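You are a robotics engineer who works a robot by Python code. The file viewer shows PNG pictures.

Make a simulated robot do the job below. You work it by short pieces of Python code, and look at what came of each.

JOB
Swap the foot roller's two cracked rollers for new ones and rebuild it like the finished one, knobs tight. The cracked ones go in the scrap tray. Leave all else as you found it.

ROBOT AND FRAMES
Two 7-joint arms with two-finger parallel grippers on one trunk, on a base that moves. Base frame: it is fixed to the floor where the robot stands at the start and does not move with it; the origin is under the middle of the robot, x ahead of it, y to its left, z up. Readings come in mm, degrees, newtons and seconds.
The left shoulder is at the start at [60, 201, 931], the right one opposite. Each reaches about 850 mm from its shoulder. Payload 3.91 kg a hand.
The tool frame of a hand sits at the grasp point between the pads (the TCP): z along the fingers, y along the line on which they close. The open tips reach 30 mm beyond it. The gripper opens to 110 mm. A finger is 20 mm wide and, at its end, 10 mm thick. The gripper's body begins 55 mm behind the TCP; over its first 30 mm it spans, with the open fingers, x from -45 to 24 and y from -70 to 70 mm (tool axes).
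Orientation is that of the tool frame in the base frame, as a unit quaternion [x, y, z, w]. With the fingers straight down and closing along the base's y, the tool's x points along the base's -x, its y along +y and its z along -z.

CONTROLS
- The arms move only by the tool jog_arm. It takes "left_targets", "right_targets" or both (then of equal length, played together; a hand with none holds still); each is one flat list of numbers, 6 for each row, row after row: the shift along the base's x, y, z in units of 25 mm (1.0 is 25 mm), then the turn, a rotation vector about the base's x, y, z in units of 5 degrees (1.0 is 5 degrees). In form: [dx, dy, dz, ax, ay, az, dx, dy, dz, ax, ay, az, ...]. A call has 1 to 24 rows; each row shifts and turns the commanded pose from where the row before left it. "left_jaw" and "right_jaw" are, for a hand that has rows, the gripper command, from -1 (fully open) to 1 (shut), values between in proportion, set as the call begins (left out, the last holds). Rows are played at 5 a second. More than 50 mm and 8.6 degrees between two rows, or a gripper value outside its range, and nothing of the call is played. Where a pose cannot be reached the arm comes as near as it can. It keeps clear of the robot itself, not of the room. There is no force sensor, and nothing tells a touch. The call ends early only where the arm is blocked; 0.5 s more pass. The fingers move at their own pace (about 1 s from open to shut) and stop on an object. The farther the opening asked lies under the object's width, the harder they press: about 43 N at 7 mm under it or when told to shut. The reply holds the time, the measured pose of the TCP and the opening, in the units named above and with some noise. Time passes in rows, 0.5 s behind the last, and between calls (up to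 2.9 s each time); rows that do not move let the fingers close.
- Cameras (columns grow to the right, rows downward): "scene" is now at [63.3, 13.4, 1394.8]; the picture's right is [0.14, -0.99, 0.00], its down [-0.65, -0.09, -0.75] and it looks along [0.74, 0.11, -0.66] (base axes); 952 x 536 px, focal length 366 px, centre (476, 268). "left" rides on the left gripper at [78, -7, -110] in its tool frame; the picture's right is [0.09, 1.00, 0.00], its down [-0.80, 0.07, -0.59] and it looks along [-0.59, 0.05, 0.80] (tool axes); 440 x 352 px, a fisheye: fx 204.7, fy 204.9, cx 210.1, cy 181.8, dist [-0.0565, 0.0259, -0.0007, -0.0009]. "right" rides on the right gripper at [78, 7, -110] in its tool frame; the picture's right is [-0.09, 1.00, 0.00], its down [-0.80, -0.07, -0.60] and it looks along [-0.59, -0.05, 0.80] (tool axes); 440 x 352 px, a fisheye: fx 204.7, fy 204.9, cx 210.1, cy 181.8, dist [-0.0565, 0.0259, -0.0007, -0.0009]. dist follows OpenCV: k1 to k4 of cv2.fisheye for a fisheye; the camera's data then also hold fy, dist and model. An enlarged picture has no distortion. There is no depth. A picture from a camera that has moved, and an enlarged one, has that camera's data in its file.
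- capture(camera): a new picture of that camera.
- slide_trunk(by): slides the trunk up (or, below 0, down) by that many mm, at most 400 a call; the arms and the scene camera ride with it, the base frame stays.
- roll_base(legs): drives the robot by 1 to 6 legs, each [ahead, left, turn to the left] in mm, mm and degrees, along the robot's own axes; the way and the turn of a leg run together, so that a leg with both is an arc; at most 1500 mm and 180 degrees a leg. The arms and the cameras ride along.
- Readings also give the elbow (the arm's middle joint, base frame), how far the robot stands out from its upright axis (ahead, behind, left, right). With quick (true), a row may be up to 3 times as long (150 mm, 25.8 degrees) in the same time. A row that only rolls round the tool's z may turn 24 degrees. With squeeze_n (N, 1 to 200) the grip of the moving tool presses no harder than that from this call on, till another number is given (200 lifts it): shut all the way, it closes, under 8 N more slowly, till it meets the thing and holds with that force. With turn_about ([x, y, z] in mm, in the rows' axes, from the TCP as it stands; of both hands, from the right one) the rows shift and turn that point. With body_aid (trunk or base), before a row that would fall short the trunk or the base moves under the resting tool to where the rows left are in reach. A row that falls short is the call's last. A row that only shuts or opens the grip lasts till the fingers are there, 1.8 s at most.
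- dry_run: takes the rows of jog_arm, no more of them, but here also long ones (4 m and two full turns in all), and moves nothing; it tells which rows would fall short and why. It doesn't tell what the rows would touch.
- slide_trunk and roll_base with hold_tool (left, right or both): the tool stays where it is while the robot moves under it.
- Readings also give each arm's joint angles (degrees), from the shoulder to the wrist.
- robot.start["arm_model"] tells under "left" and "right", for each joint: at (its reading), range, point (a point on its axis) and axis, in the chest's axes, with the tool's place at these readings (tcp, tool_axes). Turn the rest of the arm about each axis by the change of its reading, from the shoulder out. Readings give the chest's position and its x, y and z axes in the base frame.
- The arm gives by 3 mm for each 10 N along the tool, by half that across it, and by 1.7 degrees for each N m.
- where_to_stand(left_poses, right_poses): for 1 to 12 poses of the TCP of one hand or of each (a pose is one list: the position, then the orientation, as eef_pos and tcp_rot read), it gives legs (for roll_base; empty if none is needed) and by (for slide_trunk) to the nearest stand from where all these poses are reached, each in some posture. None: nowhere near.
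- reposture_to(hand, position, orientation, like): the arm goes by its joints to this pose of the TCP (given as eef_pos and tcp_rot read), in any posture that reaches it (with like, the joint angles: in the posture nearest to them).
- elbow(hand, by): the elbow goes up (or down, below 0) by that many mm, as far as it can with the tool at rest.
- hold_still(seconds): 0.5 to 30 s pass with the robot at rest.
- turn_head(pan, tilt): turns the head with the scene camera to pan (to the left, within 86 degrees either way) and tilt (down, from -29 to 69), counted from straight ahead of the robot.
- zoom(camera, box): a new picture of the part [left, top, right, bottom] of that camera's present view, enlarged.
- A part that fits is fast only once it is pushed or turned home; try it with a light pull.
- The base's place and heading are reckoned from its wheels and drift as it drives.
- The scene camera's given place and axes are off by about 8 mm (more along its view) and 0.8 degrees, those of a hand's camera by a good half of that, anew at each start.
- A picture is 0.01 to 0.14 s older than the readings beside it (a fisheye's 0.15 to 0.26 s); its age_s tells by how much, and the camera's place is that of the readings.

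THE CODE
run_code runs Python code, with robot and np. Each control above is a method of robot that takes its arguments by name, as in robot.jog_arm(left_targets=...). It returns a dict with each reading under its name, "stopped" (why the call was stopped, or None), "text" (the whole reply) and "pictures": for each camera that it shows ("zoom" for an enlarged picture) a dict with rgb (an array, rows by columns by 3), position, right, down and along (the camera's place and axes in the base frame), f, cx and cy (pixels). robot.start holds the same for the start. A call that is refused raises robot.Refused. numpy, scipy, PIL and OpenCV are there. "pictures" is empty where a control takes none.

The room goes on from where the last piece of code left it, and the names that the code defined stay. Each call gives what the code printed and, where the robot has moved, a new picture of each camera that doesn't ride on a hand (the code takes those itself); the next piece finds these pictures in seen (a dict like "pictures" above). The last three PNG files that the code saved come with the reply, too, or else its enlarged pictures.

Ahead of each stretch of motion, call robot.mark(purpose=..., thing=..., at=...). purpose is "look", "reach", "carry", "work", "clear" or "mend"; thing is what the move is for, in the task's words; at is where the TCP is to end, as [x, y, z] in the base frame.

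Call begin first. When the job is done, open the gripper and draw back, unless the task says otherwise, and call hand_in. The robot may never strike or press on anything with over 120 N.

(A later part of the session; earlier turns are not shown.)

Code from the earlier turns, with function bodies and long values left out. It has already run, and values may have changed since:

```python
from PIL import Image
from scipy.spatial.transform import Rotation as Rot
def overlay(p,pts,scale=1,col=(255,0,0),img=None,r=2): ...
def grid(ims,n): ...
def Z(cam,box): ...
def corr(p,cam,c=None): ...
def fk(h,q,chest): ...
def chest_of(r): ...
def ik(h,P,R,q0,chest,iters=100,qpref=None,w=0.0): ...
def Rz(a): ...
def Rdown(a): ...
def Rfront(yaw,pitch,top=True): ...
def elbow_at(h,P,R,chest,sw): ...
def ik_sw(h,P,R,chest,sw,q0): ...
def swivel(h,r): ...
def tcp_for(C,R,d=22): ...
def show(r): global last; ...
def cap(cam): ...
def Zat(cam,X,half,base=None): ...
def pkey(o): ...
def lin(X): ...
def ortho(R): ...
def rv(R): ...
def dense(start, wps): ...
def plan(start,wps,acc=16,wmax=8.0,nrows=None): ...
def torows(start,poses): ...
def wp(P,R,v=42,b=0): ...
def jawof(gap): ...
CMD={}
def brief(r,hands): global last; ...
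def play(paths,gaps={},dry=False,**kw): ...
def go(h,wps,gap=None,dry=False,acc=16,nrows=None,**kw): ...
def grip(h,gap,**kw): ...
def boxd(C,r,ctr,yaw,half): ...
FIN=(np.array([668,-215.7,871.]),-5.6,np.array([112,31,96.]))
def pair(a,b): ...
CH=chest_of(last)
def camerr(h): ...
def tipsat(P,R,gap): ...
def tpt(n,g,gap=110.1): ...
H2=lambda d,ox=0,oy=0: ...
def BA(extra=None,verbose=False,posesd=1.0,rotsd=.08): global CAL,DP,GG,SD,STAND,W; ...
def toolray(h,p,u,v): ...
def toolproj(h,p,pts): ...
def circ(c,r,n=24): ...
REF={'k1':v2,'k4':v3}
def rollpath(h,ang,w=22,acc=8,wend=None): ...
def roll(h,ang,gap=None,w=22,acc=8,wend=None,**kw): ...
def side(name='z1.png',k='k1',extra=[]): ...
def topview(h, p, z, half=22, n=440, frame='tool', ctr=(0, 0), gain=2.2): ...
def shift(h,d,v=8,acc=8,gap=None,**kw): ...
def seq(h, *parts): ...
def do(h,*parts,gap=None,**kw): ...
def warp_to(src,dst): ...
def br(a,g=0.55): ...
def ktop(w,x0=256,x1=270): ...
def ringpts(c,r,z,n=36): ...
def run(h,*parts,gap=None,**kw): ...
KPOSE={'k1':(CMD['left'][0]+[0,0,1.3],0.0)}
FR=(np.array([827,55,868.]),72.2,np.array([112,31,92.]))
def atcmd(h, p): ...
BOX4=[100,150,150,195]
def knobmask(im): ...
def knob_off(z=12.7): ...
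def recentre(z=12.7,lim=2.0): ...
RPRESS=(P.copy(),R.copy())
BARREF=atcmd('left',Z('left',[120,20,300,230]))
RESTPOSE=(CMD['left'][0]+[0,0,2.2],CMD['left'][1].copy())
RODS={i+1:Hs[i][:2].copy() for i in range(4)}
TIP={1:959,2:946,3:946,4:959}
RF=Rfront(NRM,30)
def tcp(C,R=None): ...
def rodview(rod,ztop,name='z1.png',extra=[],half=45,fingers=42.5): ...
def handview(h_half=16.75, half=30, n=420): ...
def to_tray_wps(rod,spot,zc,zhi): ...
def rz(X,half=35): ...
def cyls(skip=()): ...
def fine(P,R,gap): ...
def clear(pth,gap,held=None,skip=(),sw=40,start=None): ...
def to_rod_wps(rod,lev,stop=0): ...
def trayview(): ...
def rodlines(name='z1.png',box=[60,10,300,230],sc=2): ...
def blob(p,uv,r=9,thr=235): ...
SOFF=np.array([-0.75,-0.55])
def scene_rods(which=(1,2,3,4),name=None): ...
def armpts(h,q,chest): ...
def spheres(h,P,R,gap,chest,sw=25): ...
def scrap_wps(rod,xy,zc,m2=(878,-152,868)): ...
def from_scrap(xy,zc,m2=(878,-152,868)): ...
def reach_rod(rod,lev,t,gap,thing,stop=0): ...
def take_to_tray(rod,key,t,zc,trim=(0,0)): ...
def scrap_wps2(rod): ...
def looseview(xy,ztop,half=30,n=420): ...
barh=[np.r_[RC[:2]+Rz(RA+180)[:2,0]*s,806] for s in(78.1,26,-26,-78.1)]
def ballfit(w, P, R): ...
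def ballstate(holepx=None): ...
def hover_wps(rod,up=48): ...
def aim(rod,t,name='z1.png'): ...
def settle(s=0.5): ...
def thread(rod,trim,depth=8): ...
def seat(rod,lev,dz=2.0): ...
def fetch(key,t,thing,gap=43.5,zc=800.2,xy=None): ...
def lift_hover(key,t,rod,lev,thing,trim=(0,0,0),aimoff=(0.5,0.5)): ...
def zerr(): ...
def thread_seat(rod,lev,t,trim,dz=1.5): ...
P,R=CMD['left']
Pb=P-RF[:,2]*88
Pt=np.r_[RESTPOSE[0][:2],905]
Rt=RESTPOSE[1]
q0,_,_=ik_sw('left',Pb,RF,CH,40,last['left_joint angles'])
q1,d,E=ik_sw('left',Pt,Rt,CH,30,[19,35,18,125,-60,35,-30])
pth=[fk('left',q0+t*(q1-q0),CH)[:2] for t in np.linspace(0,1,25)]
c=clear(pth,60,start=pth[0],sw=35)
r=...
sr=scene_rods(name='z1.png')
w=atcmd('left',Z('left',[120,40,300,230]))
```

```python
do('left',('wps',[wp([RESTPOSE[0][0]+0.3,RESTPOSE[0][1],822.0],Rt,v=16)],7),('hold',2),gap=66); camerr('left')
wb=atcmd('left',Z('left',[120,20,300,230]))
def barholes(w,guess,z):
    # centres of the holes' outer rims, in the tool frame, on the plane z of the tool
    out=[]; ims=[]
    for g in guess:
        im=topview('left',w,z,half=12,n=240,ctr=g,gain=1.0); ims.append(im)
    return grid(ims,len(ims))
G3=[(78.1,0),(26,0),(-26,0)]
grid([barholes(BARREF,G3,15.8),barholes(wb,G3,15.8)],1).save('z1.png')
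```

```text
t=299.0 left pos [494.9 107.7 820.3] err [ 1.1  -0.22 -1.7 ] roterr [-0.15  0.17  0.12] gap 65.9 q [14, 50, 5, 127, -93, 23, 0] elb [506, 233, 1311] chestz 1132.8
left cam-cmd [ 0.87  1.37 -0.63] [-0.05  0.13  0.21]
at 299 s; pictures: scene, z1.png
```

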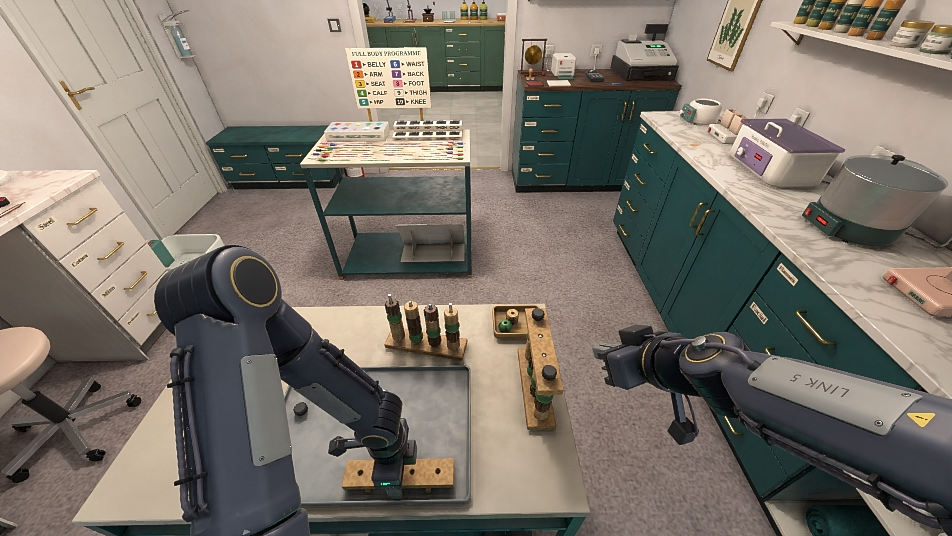

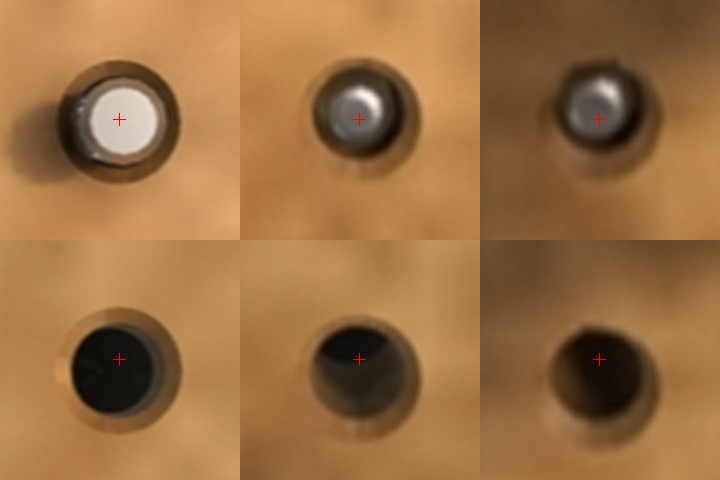

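```python
do('left',('hold',1),gap=0,squeeze_n=35); assert 47<last['left_finger_gap']<51
BC=np.mean(list(RODS.values()),0)-0.5*SOFF; ROW=np.degrees(np.arctan2(*(RODS[1]-RODS[4])[[1,0]])); u=Rz(ROW)[:2,0]; print(BC,ROW)
Rb=Rdown(ROW-180); Pb=np.r_[BC+0.9*u,1000]
P,R=CMD['left']
wps=[wp(P+[0,0,60],R,v=24,b=35),wp([735,72,1012],Rdown(-104),b=55),wp(Pb+[-8,2,3],Rb,v=26,b=3),wp(Pb,Rb,v=5)]
robot.mark(purpose='carry',thing='top bar onto the rods',at=[*Pb[:2].round(),962])
run('left',('wps',wps,10),('hold',2)); camerr('left')
wb=atcmd('left',Z('left',[120,20,300,230])); wh=atcmd('left',Z('left',[195,30,245,80]))
t9=Zat('scene',[828,52,950],60); ct=corr(t9,'scene')
P,R=CMD['left']
overlay(ct,[P+R@[x-0.9,0,14.4] for x in(78.1,26,-26,-78.1)]+[np.r_[RODS[k]-SOFF,TIP[k]] for k in RODS],1.5,r=2).save('z2.png')
grid([topview('left',wh,14.4,half=10,n=400,ctr=(77.2,0),gain=1.5),topview('left',wh,P[2]-959,half=10,n=400,ctr=(77.2,0),gain=2.5)],2).save('z1.png')
```

```text
t=300.2 left pos [495.4 107.7 820.1] err [ 1.6  -0.22 -1.9 ] roterr [-0.17 -0.15  0.12] gap 49.5 q [14, 50, 4, 127, -94, 23, 1] elb [505, 231, 1316] chestz 1132.8
[826.86  52.49] 72.19244670884939
rows 19 dry: every row is in reach
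t=304.4 left pos [ 828.7   53.1 1001.7] err [ 1.57 -0.25  1.7 ] roterr [ 0.16 -0.03 -0.01] gap 49.5 q [10, 65, 27, 39, -45, 82, -83] elb [546, 183, 1247] chestz 1131.9
left cam-cmd [ 1.93  1.29 -0.45] [-0.04 -0.03 -0.08]
at 304 s; pictures: scene, z2.png, z1.png
```

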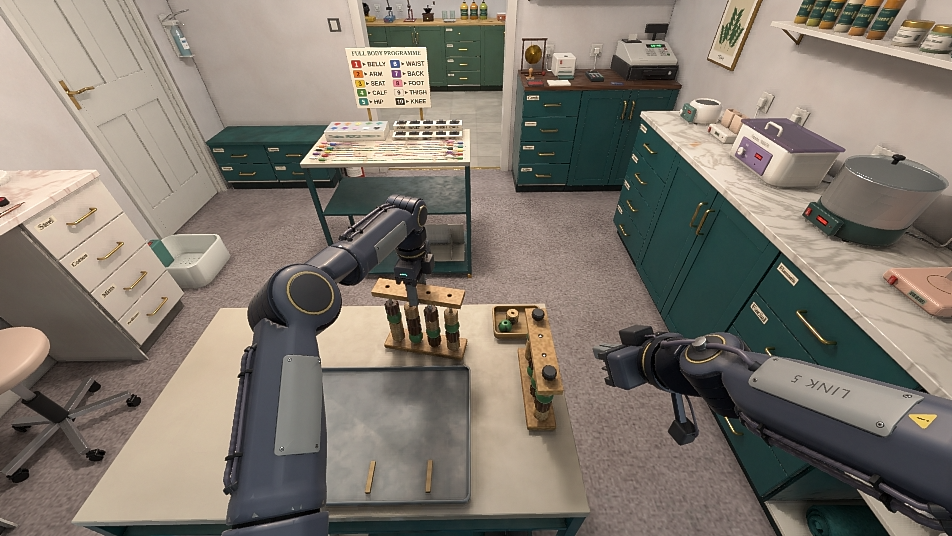

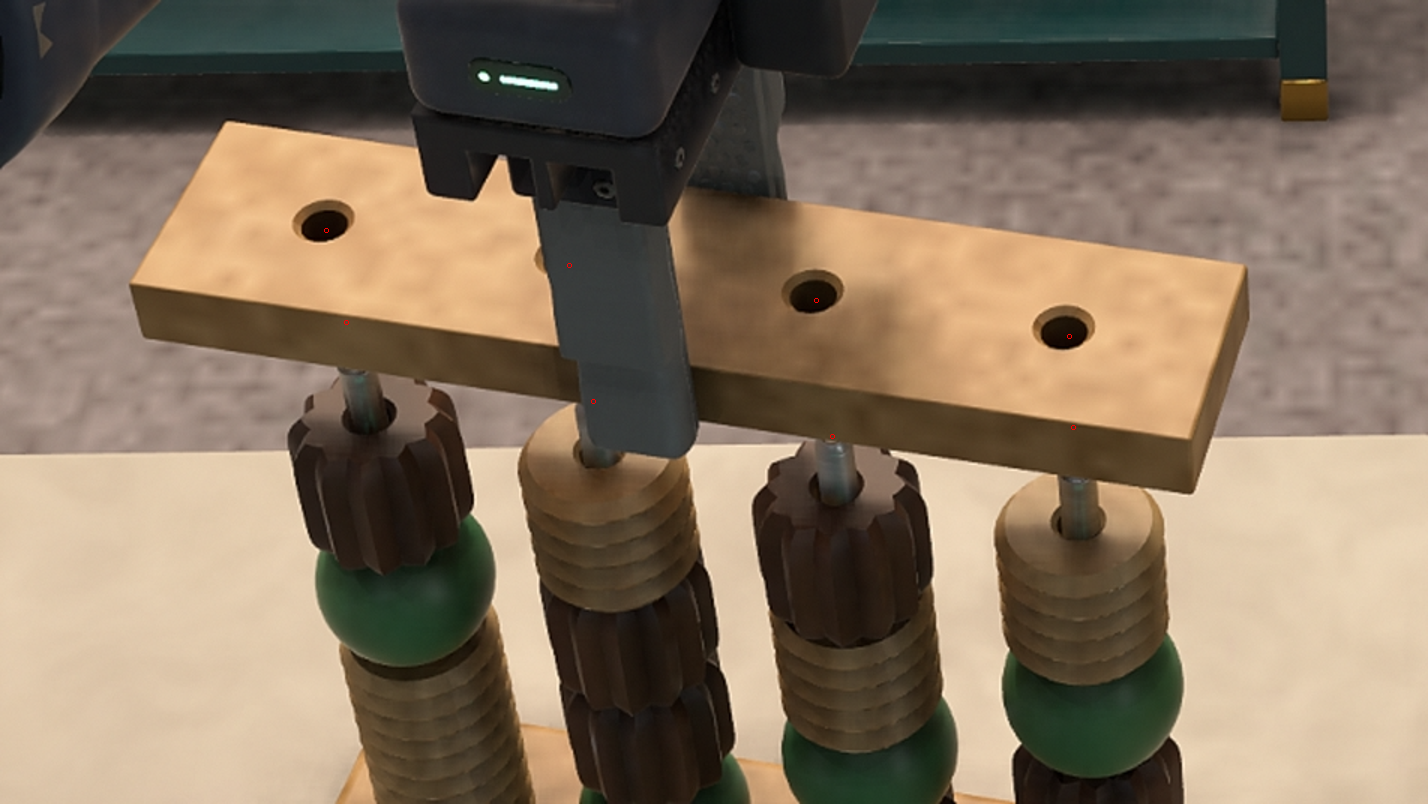

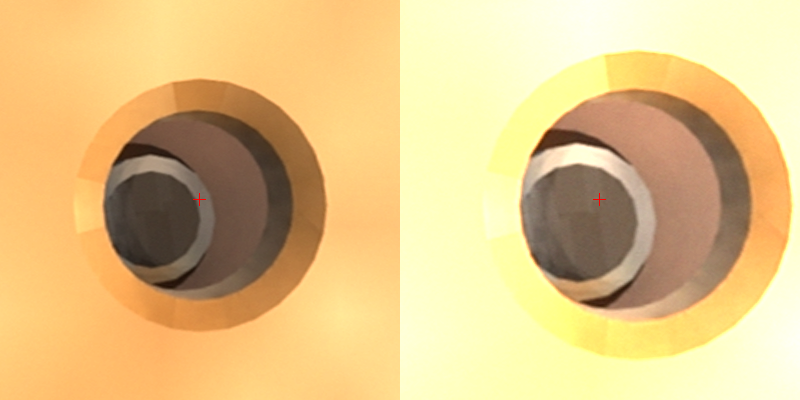

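```python
P,R=CMD['left']; Pn=P+Rz(ROW-90)@[-1.2,-0.7,0]
do('left',('wps',[wp([Pn[0],Pn[1],994],R,v=5),wp([Pn[0],Pn[1],980.5],R,v=4.5)],6),('hold',2)); camerr('left')
wh=atcmd('left',Z('left',[195,30,245,80])); t9=Zat('scene',[828,52,950],60)
grid([topview('left',wh,14.4,half=10,n=400,ctr=(77.2,0),gain=1.5),overlay(t9,[],400/536).crop((0,0,710,400))],2).save('z1.png')
im=Image.new('RGB',(1110,400)); im.paste(topview('left',wh,14.4,half=10,n=400,ctr=(77.2,0),gain=1.5),(0,0)); im.paste(overlay(t9,[],400/536),(400,0)); im.save('z1.png')
```

```text
t=305.9 left pos [825.2  52.5 981.3] err [-0.58 -0.55  0.8 ] roterr [ 0.07 -0.09 -0.01] gap 49.5 q [10, 66, 27, 42, -45, 80, -82] elb [544, 188, 1242] chestz 1131.9
left cam-cmd [ 1.75 -0.29  0.38] [-0.08 -0.08 -0.02]
at 306 s; pictures: scene, z1.png
```

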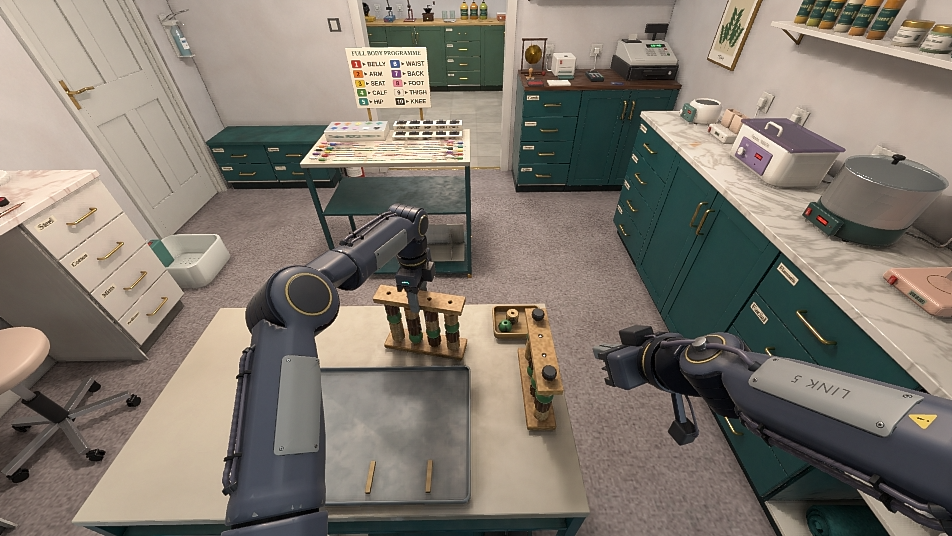

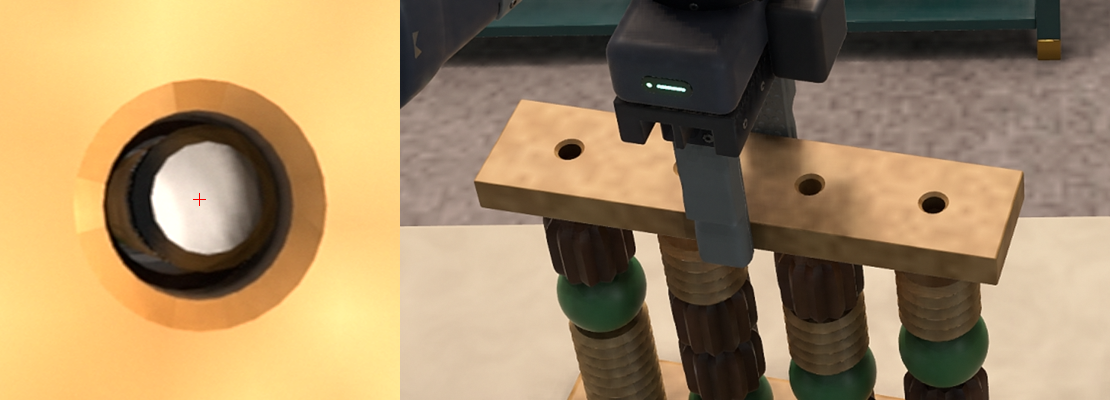

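```python
P,R=CMD['left']
do('left',('wps',[wp([P[0]+0.3,P[1]+0.1,959.3],R,v=6)],6),('hold',2)); camerr('left')
wb=atcmd('left',Z('left',[120,20,300,230])); t9=Zat('scene',[828,52,930],60)
im=Image.new('RGB',(952,776)); im.paste(barholes(wb,[(77.2,0),(25.1,0),(-26.9,0)],14.4),(0,0)); im.paste(overlay(corr(t9,'scene'),[np.r_[RODS[k]-SOFF,947] for k in RODS]),(0,240)); im.save('z1.png')
```

```text
t=307.4 left pos [825.9  53.8 959.8] err [-0.18  0.65  0.5 ] roterr [ 0.16 -0.03 -0.01] gap 49.5 q [11, 67, 26, 42, -45, 78, -82] elb [548, 184, 1235] chestz 1131.9
left cam-cmd [0.91 1.51 2.55] [ 0.04 -0.    0.06]
at 307 s; pictures: scene, z1.png
```

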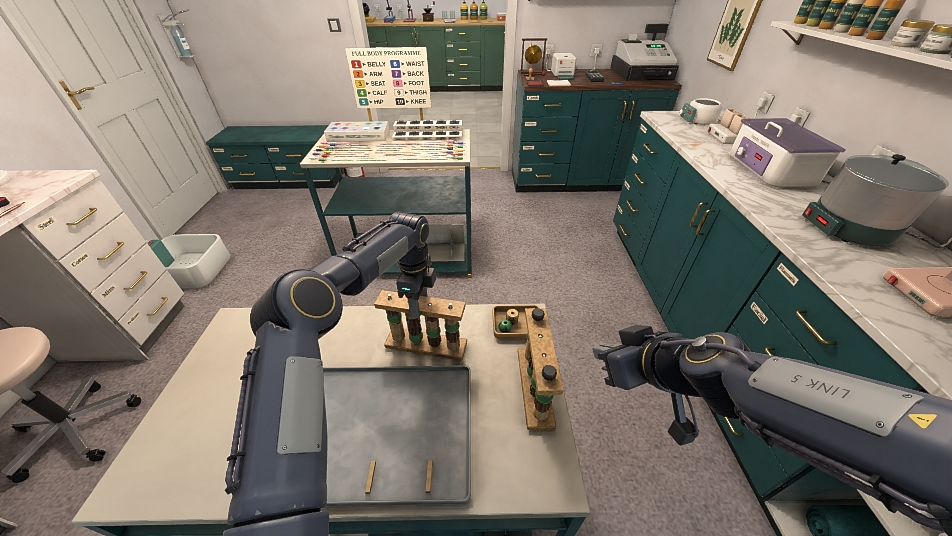

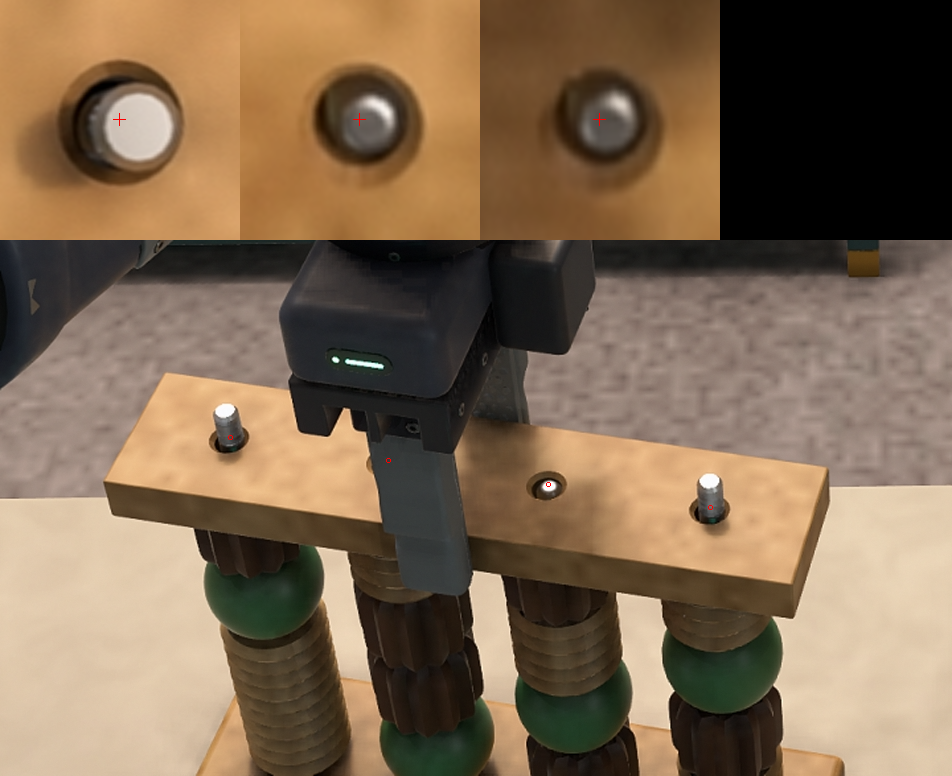

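```python
P,R=CMD['left']; K4=KPOSE['k4'][0]
pll=seq('left',('hold',1),('wps',[wp(P+[0,0,50],R,v=25,b=22),wp([790,225,1015],Rdown(-55),b=70),wp([K4[0],K4[1],905],Rdown(5),b=25),wp([K4[0],K4[1],862],Rdown(15),v=25)],12))
Pp,Rp=RPRESS
prr=seq('right',('hold',4),('wps',[wp([620,-110,1090],Rfront(2,34,top=False),b=70),wp([720,25,1000],Rfront(-13,22,top=False),b=45),wp(Pp+[-8,2,22],Rp,v=28,b=8),wp(Pp+[0,0,9],Rp,v=8),wp(Pp,Rp,v=4)],12))
n=max(len(pll),len(prr)); print(len(pll),len(prr))
m=np.array([[pair(spheres('left',*pll[min(i,len(pll)-1)],66,CH),spheres('right',*prr[min(i,len(prr)-1)],4,CH,sw=0)),boxd(*spheres('right',*prr[min(i,len(prr)-1)],4,CH,sw=0),*FIN),boxd(*spheres('left',*pll[min(i,len(pll)-1)],66,CH),*FR)] for i in range(n)]); print(m.T.round())
r=play({'left':pll,'right':prr},dry=True)
```

```text
20 23
[[335. 335. 336. 343. 354. 355. 344. 324. 303. 282. 263. 238. 209. 181. 162. 152. 144. 133. 126. 124. 122. 121. 120.]
 [120. 120. 120. 120. 118. 114. 111. 107. 105. 109. 119. 123. 131. 149. 169. 185. 201. 213. 216. 215. 215. 214. 214.]
 [  1.   1.   1.  16.  20.  21.  22.  23.  36.  58.  78.  87.  98. 108. 114. 121. 131. 137. 137. 137. 137. 137. 137.]]
rows 23 dry: every row is in reach
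at 307 s; pictures: scene
```

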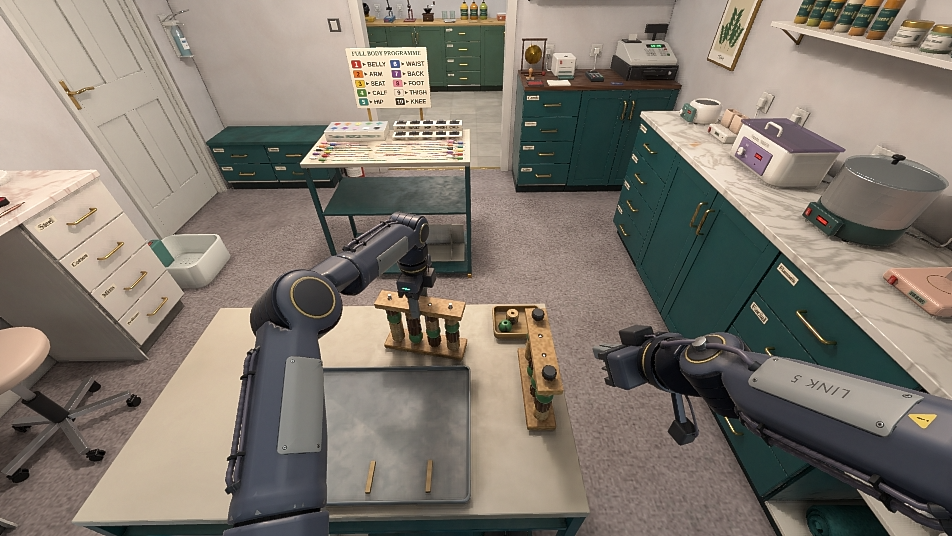

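```python
prr=seq('right',('hold',4),('wps',[wp([620,-110,1090],Rfront(2,34,top=False),b=70),wp([720,25,1000],Rfront(-13,22,top=False),b=45),wp(Pp+[-8,2,24],Rp,v=28,b=8),wp(Pp+[0,0,13],Rp,v=8)],12),('hold',1))
robot.mark(purpose='reach',thing='right knob in the work tray, the other hand going to steady the top bar',at=K4.round().tolist())
play({'left':pll,'right':prr},{'left':66}); camerr('left'); camerr('right')
w1=atcmd('left',Z('left',[160,100,270,200]))
grid([topview('left',w1,803.3,frame='world',ctr=K4[:2]),overlay(Z('right',[170,135,260,215]),[])],2).save('z1.png')
```

```text
t=313.2 left pos [725.9 337.9 863.2] err [-2.1 -0.1  1.2] roterr [-0.13  0.1  -0.07] gap 65.5 q [36, 51, 5, 72, -28, 49, 12] elb [487, 326, 1273] chestz 1128.9
t=313.2 right pos [801.7  59.5 978.2] err [-1.3  -1.14  2.  ] roterr [-0.07  0.28  0.12] gap 3.7 q [-47, 91, -3, 45, -100, 53, 114] elb [412, -58, 1208] chestz 1128.9
left cam-cmd [-1.72 -0.    0.77] [-0.12 -0.02 -0.26]
right cam-cmd [-2.29  0.17  4.15] [-0.09  0.18  0.09]
at 313 s; pictures: scene, z1.png
```

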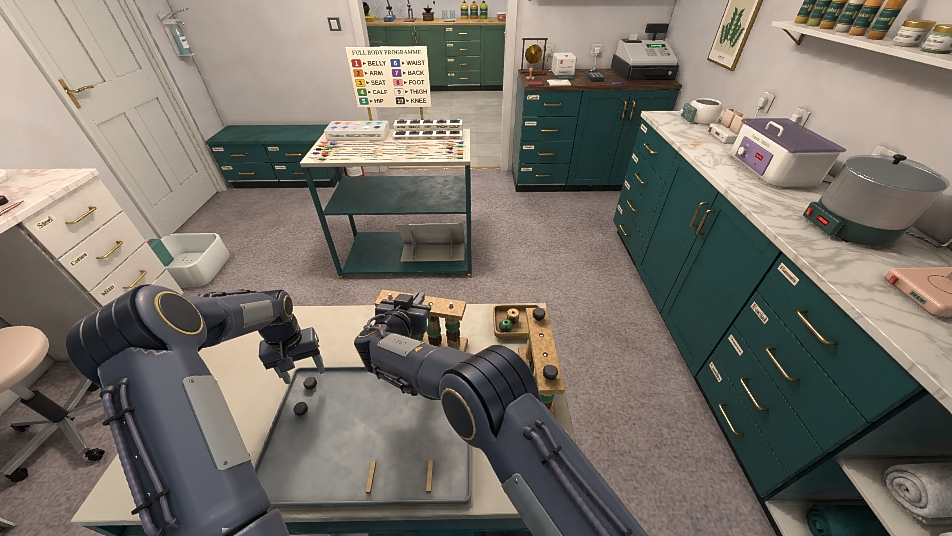

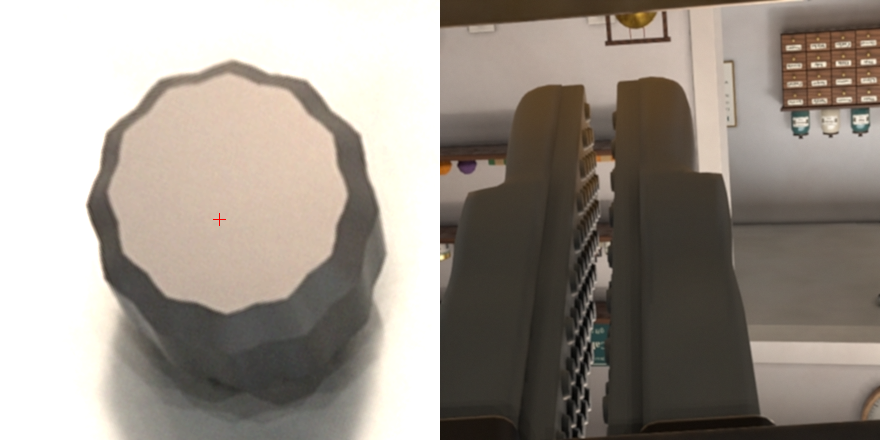

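```python
pll=seq('left',('wps',[wp([K4[0]+2.7,K4[1]-0.85,815.3],Rdown(15),v=14)],6),('hold',2))
prr=seq('right',('wps',[wp(Pp+[1.0,0.5,-2.3],Rp,v=4)],4))
play({'left':pll,'right':prr},{'left':44}); camerr('left'); camerr('right')
w1=Z('left',[170,130,260,220])
grid([topview('left',w1,12.7,gain=1.3),overlay(Z('right',[170,135,260,215]),[]),overlay(Z('right',[60,20,380,240]),[])],3).save('z1.png')
```

```text
t=314.8 left pos [731.3 337.1 816.5] err [ 0.6  -0.05  1.2 ] roterr [ 0.21  0.14 -0.3 ] gap 43.8 q [37, 58, 5, 68, -30, 46, 13] elb [505, 324, 1241] chestz 1132.0
t=314.8 right pos [803.6  60.6 967.1] err [-0.4  -0.54  6.2 ] roterr [-0.27 -0.43  0.05] gap 3.7 q [-47, 93, -4, 43, -100, 52, 115] elb [411, -52, 1201] chestz 1132.0
left cam-cmd [ 1.32 -1.07  0.43] [ 0.22  0.13 -0.3 ]
right cam-cmd [-0.77 -0.1   6.9 ] [-0.26 -0.43  0.09]
at 315 s; pictures: scene, z1.png
```

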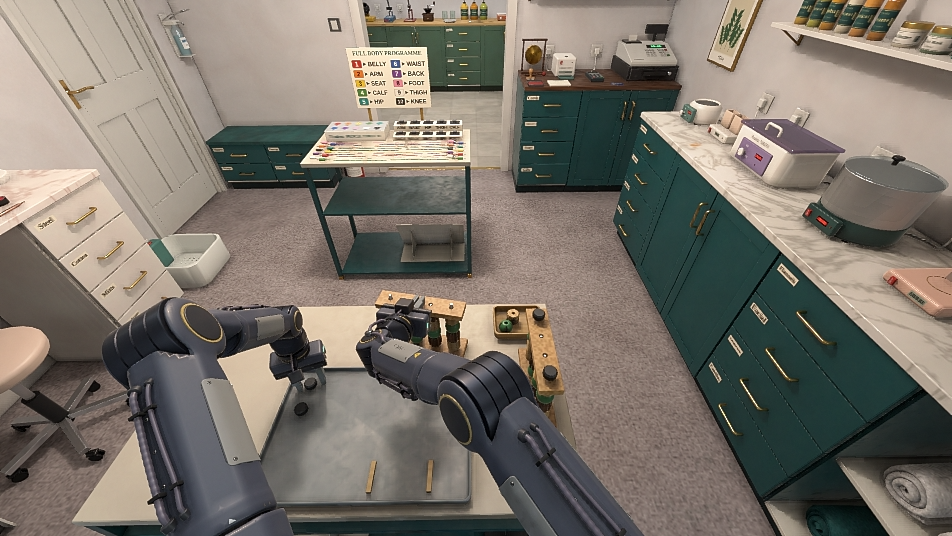

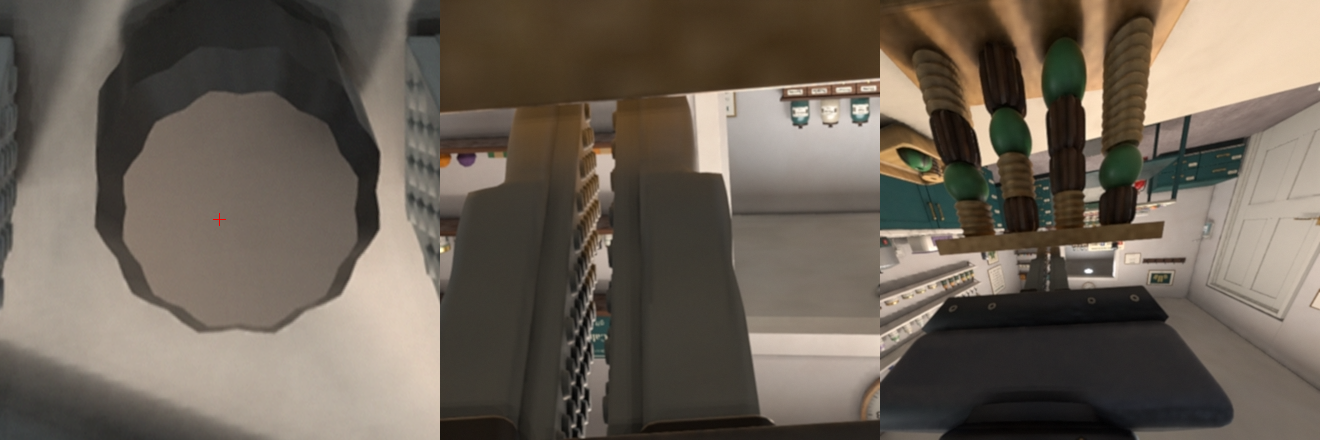

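```python
do('left',('shift',CMD['left'][1]@[0.8,1.8,0],4),('hold',2),gap=0,squeeze_n=45)
for i in range(2):
    if last['left_finger_gap']>29.5: do('left',('hold',1))
assert 27<last['left_finger_gap']<30
ST={1:RODS[1]-SOFF,4:RODS[4]-SOFF}
P,R=CMD['left']
wps=[wp(P+[0,0,50],Rdown(20),v=25,b=25),wp([790,290,985],Rdown(55),b=50),wp([880,140,1048],Rdown(95),b=60),wp([ST[4][0]+3,ST[4][1]+7,1029],Rdown(132),v=34),wp([*ST[4],1028],Rdown(135),v=5)]
pth=seq('left',('wps',wps,12),('hold',2)); b=spheres('right',*CMD['right'],4,CH,sw=-12)
print(len(pth),min(round(pair(spheres('left',P_,R_,29,CH),b)) for P_,R_ in pth))
robot.mark(purpose='carry',thing='right knob onto its stud',at=[*ST[4].round(),987])
run('left',('wps',wps,12),('hold',2)); camerr('left')
def knobaim(k):
    w=atcmd('left',Z('left',[165,110,255,215])); P,R=CMD['left']
    ims=[topview('left',w,P[2]-12.7,half=18,n=432,frame='world',ctr=P[:2],gain=1.6),topview('left',w,959,half=18,n=432,frame='world',ctr=P[:2],gain=1.2),topview('left',w,947,half=18,n=432,frame='world',ctr=P[:2],gain=1.2)]
    ims.append(br(Z('right',[85,150,165,230] if k==4 else [255,140,345,230])['rgb']).resize((432,432)))
    grid(ims,4).save('z1.png')
knobaim(4)
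```

```text
t=315.7 left pos [728.7 338.7 815.2] err [-0.76  0.02 -0.1 ] roterr [ 0.13 -0.1  -0.3 ] gap 28.9 q [38, 58, 5, 68, -30, 45, 13] elb [503, 328, 1240] chestz 1132.0
22 38
rows 22 dry: every row is in reach
t=320.2 left pos [ 803.9  -21.8 1028.7] err [ 0.45 -0.4   0.7 ] roterr [-0.12  0.3  -0.18] gap 28.9 q [-10, 64, -11, 39, -10, 80, 157] elb [515, 91, 1290] chestz 1132.0
left cam-cmd [ 0.34  0.97 -0.45] [-0.05  0.28 -0.15]
at 320 s; pictures: scene, z1.png
```

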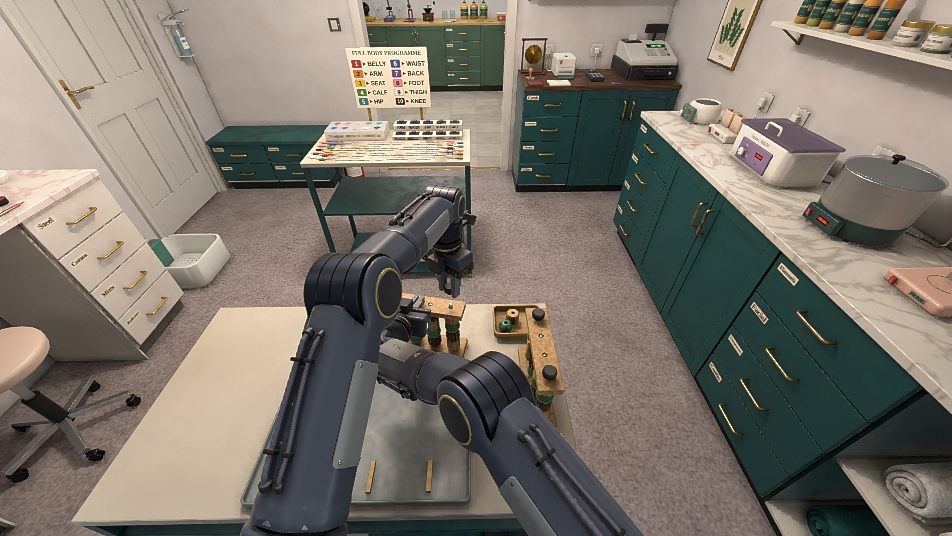

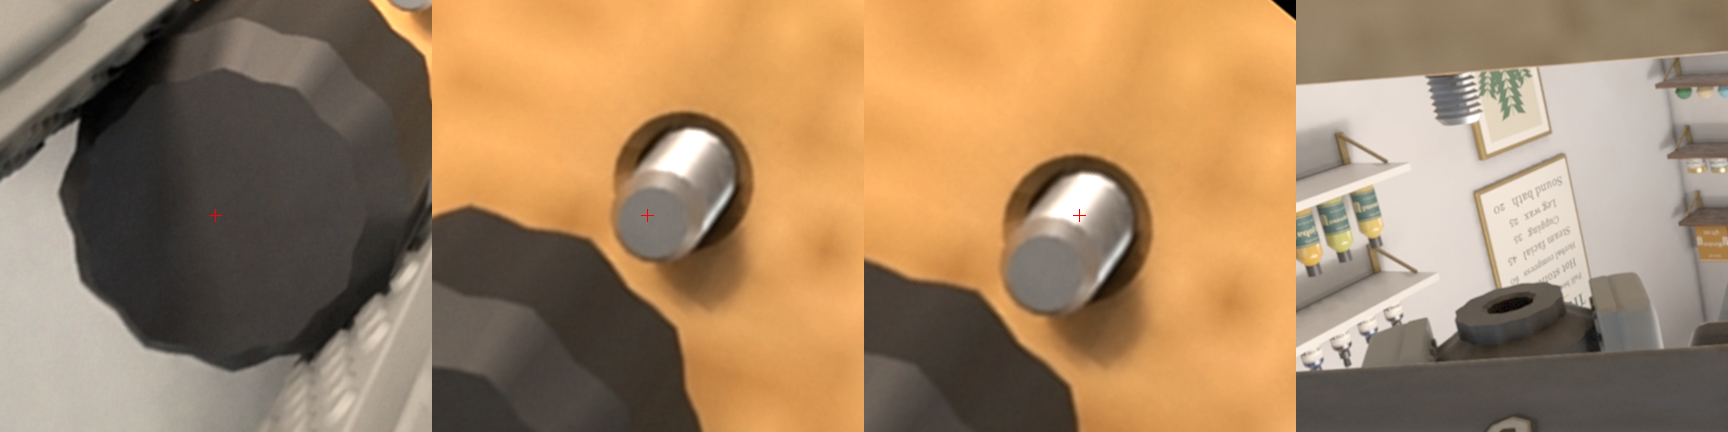

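```python
P,R=CMD['left']; Pn=P+[-0.7,-0.05,0]
do('left',('wps',[wp([Pn[0],Pn[1],999],R,v=12),wp([Pn[0],Pn[1],985.3],R,v=4)],6),('hold',2)); camerr('left')
w5=Z('right',BOX4); w1=Z('left',[170,130,260,220])
grid([br(REF['k4z']['rgb']),br(w5['rgb']),topview('left',w1,12.7)],3).save('z1.png')
```

```text
t=322.3 left pos [802.9 -21.  985.8] err [0.15 0.45 0.5 ] roterr [-0.06  0.15 -0.28] gap 28.9 q [-9, 66, -11, 43, -10, 74, 157] elb [522, 93, 1278] chestz 1131.9
left cam-cmd [-0.76  1.57 -0.33] [-0.05  0.3  -0.2 ]
at 322 s; pictures: scene, z1.png
```

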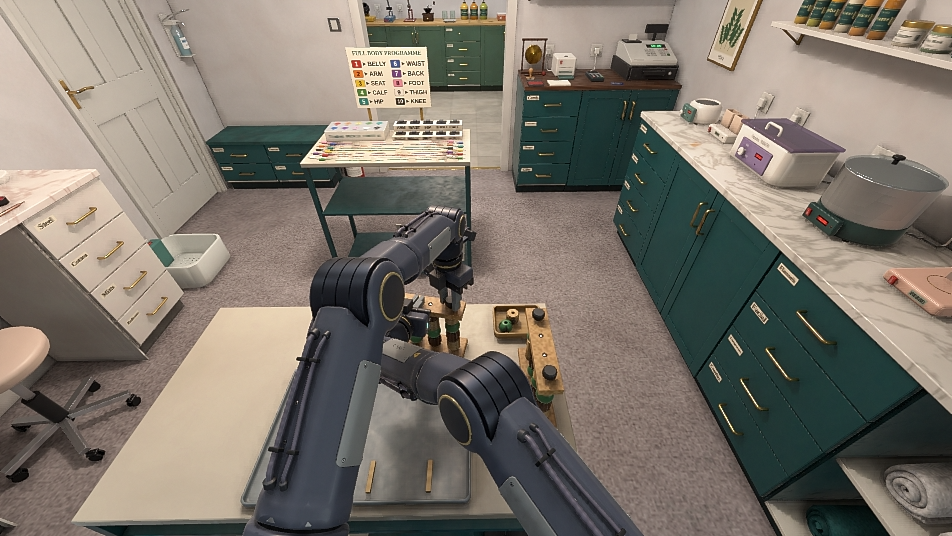

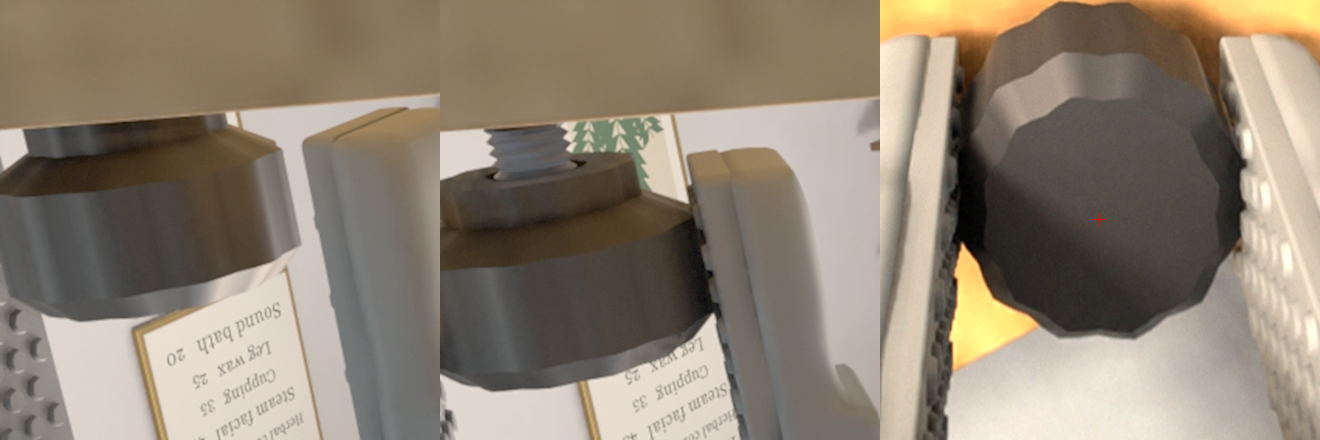

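```python
robot.mark(purpose='work',thing='screw the right knob tight',at=[803,-21.5,981])
BOX4=[92,150,147,200]
wA=Z('right',BOX4)
do('left',('shift',[0,0,-2.5],4),('hold',1)); camerr('left'); wB=Z('right',BOX4)
do('left',('roll',-330,dict(w=23.5,acc=5,wend=7)),('hold',1)); camerr('left'); wC=Z('right',BOX4)
def ktopz(w,k):
    # height of the knob's upper outline, from the right hand camera, over the bar's front edge
    cw=corr(w,'right'); return cw
grid([br(warp_to(REF['k4z'],wA)),br(wA['rgb']),br(wB['rgb']),br(wC['rgb'])],4).save('z1.png')
```

```text
t=322.8 left pos [803.4 -21.2 985.9] err [0.65 0.25 3.1 ] roterr [ 0.13  0.32 -0.18] gap 28.9 q [-9, 66, -11, 42, -10, 74, 157] elb [526, 91, 1280] chestz 1132.1
left cam-cmd [0.97 0.45 3.11] [ 0.02  0.36 -0.14]
t=326.8 left pos [801.3 -21.7 984.3] err [-1.45 -0.25  1.5 ] roterr [-0.08  0.24 -0.17] gap 28.9 q [6, 69, 34, 43, -52, 82, -160] elb [551, 160, 1234] chestz 1131.1
left cam-cmd [-0.46  0.07  1.55] [-0.08  0.27 -0.25]
at 327 s; pictures: scene, z1.png
```

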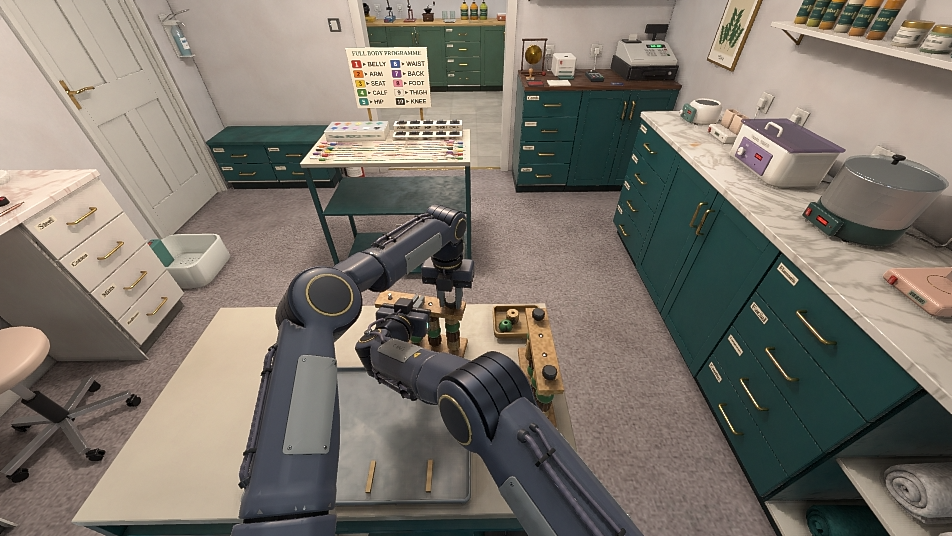

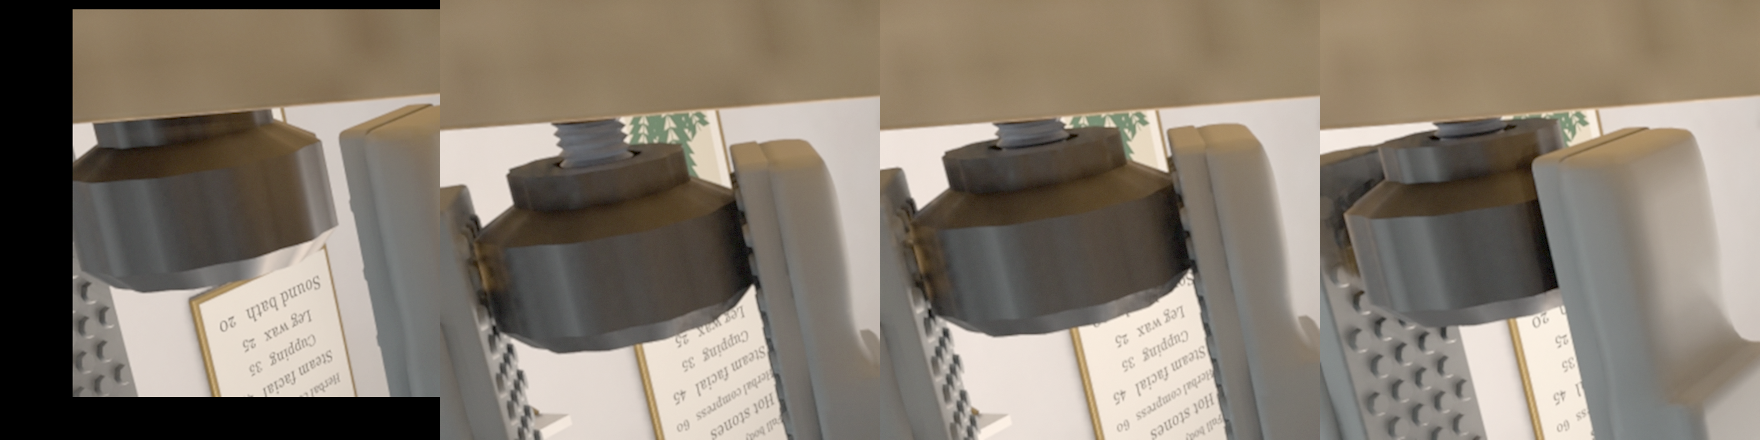

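```python
robot.mark(purpose="work",thing="screw the right knob tight",at=[802.75,-21.45,982.8])
do('left',('hold',1),('roll',330,dict(w=23.5,acc=10,wend=5)),('hold',1),gap=42)
off,im=knob_off(9.7); print(off, CMD['left'][1]@np.r_[off,0])
a=Z('right',BOX4)
grid([im.resize((480,480)),br(a['rgb']).resize((528,480)),br(warp_to(REF['k4z'],a) if isinstance(warp_to(REF['k4z'],a),np.ndarray) else np.array(warp_to(REF['k4z'],a))).resize((528,480))],3).save('z1.png')
```

```text
t=331.3 left pos [803.6 -21.2 983.4] err [0.85 0.25 0.6 ] roterr [-0.02  0.26 -0.03] gap 42.7 q [-9, 66, -10, 42, -11, 74, 157] elb [522, 91, 1273] chestz 1131.5
[-0.45  0.55] [-0.71 -0.07  0.  ]
at 331 s; pictures: scene, z1.png
```

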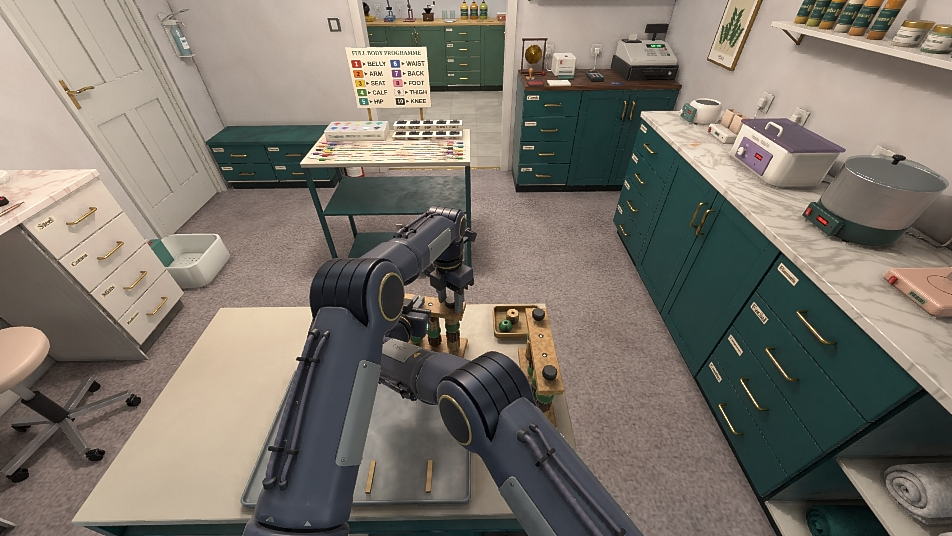

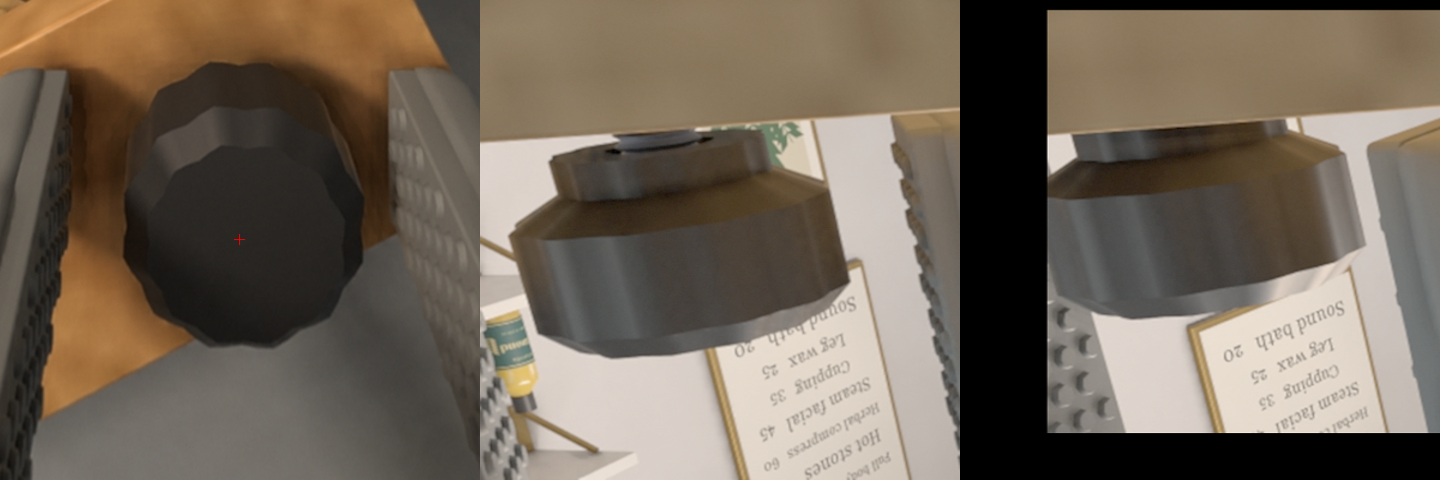

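```python
def ktop(a):
    # lowest outline row of the (upside-down) knob in the right-cam zoom
    g=a['rgb'].astype(float).mean(2); H,W=g.shape
    return g
d=CMD['left'][1]@np.r_[off,0]*0.7
do('left',('shift',d+[0,0,-0.6],4),('hold',1),('roll',-330,dict(w=23.5,acc=6,wend=8)),gap=0)
a2=Z('right',BOX4)
do('left',('hold',1),('roll',330,dict(w=23.5,acc=10,wend=5)),('hold',1),gap=42)
off,im=knob_off(10.5); print(off, CMD['left'][1]@np.r_[off,0])
a3=Z('right',BOX4)
grid([im.resize((480,480)),br(a['rgb']).resize((528,480)),br(a3['rgb']).resize((528,480))],3).save('z1.png')
```

```text
t=335.9 left pos [802.1 -22.3 981.6] err [-0.16 -0.8  -0.6 ] roterr [-0.24 -0.08 -0.51] gap 28.6 q [6, 69, 35, 44, -53, 81, -160] elb [547, 159, 1235] chestz 1130.0
t=340.4 left pos [802.6 -21.2 982.5] err [0.34 0.3  0.3 ] roterr [-0.27  0.24 -0.03] gap 41.7 q [-9, 66, -9, 43, -12, 74, 158] elb [525, 95, 1278] chestz 1131.9
[ 1.25 -0.05] [ 0.92 -0.85  0.  ]
at 340 s; pictures: scene, z1.png
```

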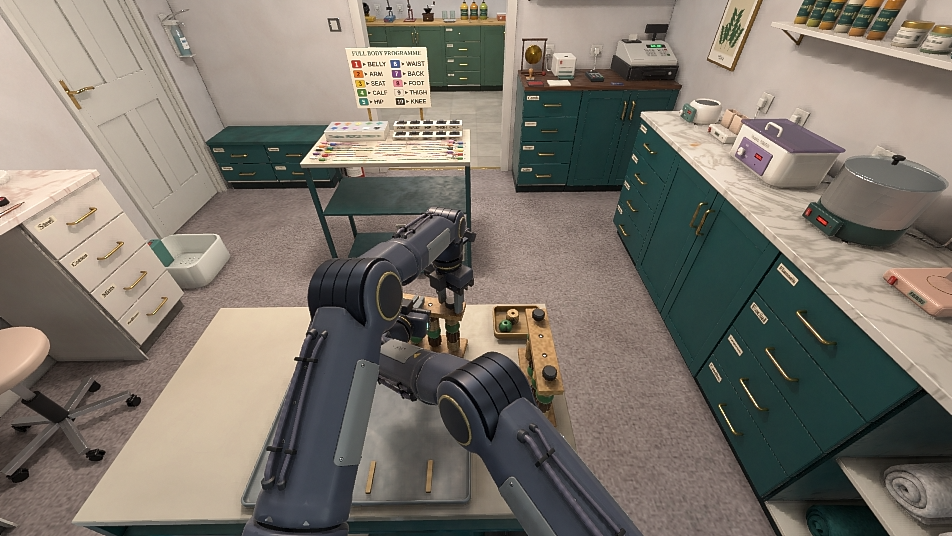

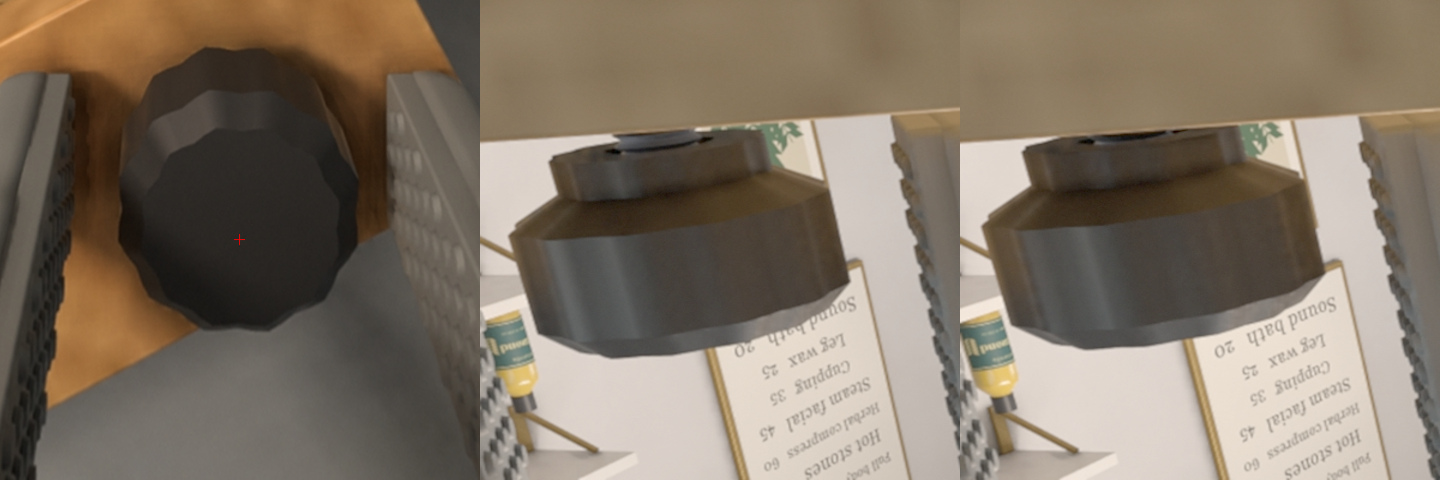

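```python
d=np.array([802.7,-21.7,982.0])-CMD['left'][0]
do('left',('shift',d,4),('hold',1),('roll',-330,dict(w=23.5,acc=6,wend=8)),gap=0)
do('left',('hold',1),('roll',330,dict(w=23.5,acc=10,wend=5)),('hold',1),gap=42)
off,im=knob_off(11.8); print(off, CMD['left'][1]@np.r_[off,0])
a4=Z('right',BOX4)
grid([im.resize((480,480)),br(a3['rgb']).resize((528,480)),br(a4['rgb']).resize((528,480))],3).save('z1.png')
```

```text
t=345.0 left pos [803.1 -21.2 982.8] err [0.4 0.5 0.8] roterr [ 0.08 -0.24 -0.29] gap 28.8 q [6, 69, 36, 43, -54, 82, -159] elb [550, 163, 1233] chestz 1132.0
t=349.4 left pos [803.3 -21.2 982.8] err [0.6 0.5 0.8] roterr [-0.06  0.15  0.08] gap 41.9 q [-9, 66, -10, 43, -11, 73, 157] elb [525, 93, 1279] chestz 1132.5
[-0.55 -0.25] [-0.21  0.57  0.  ]
at 349 s; pictures: scene, z1.png
```

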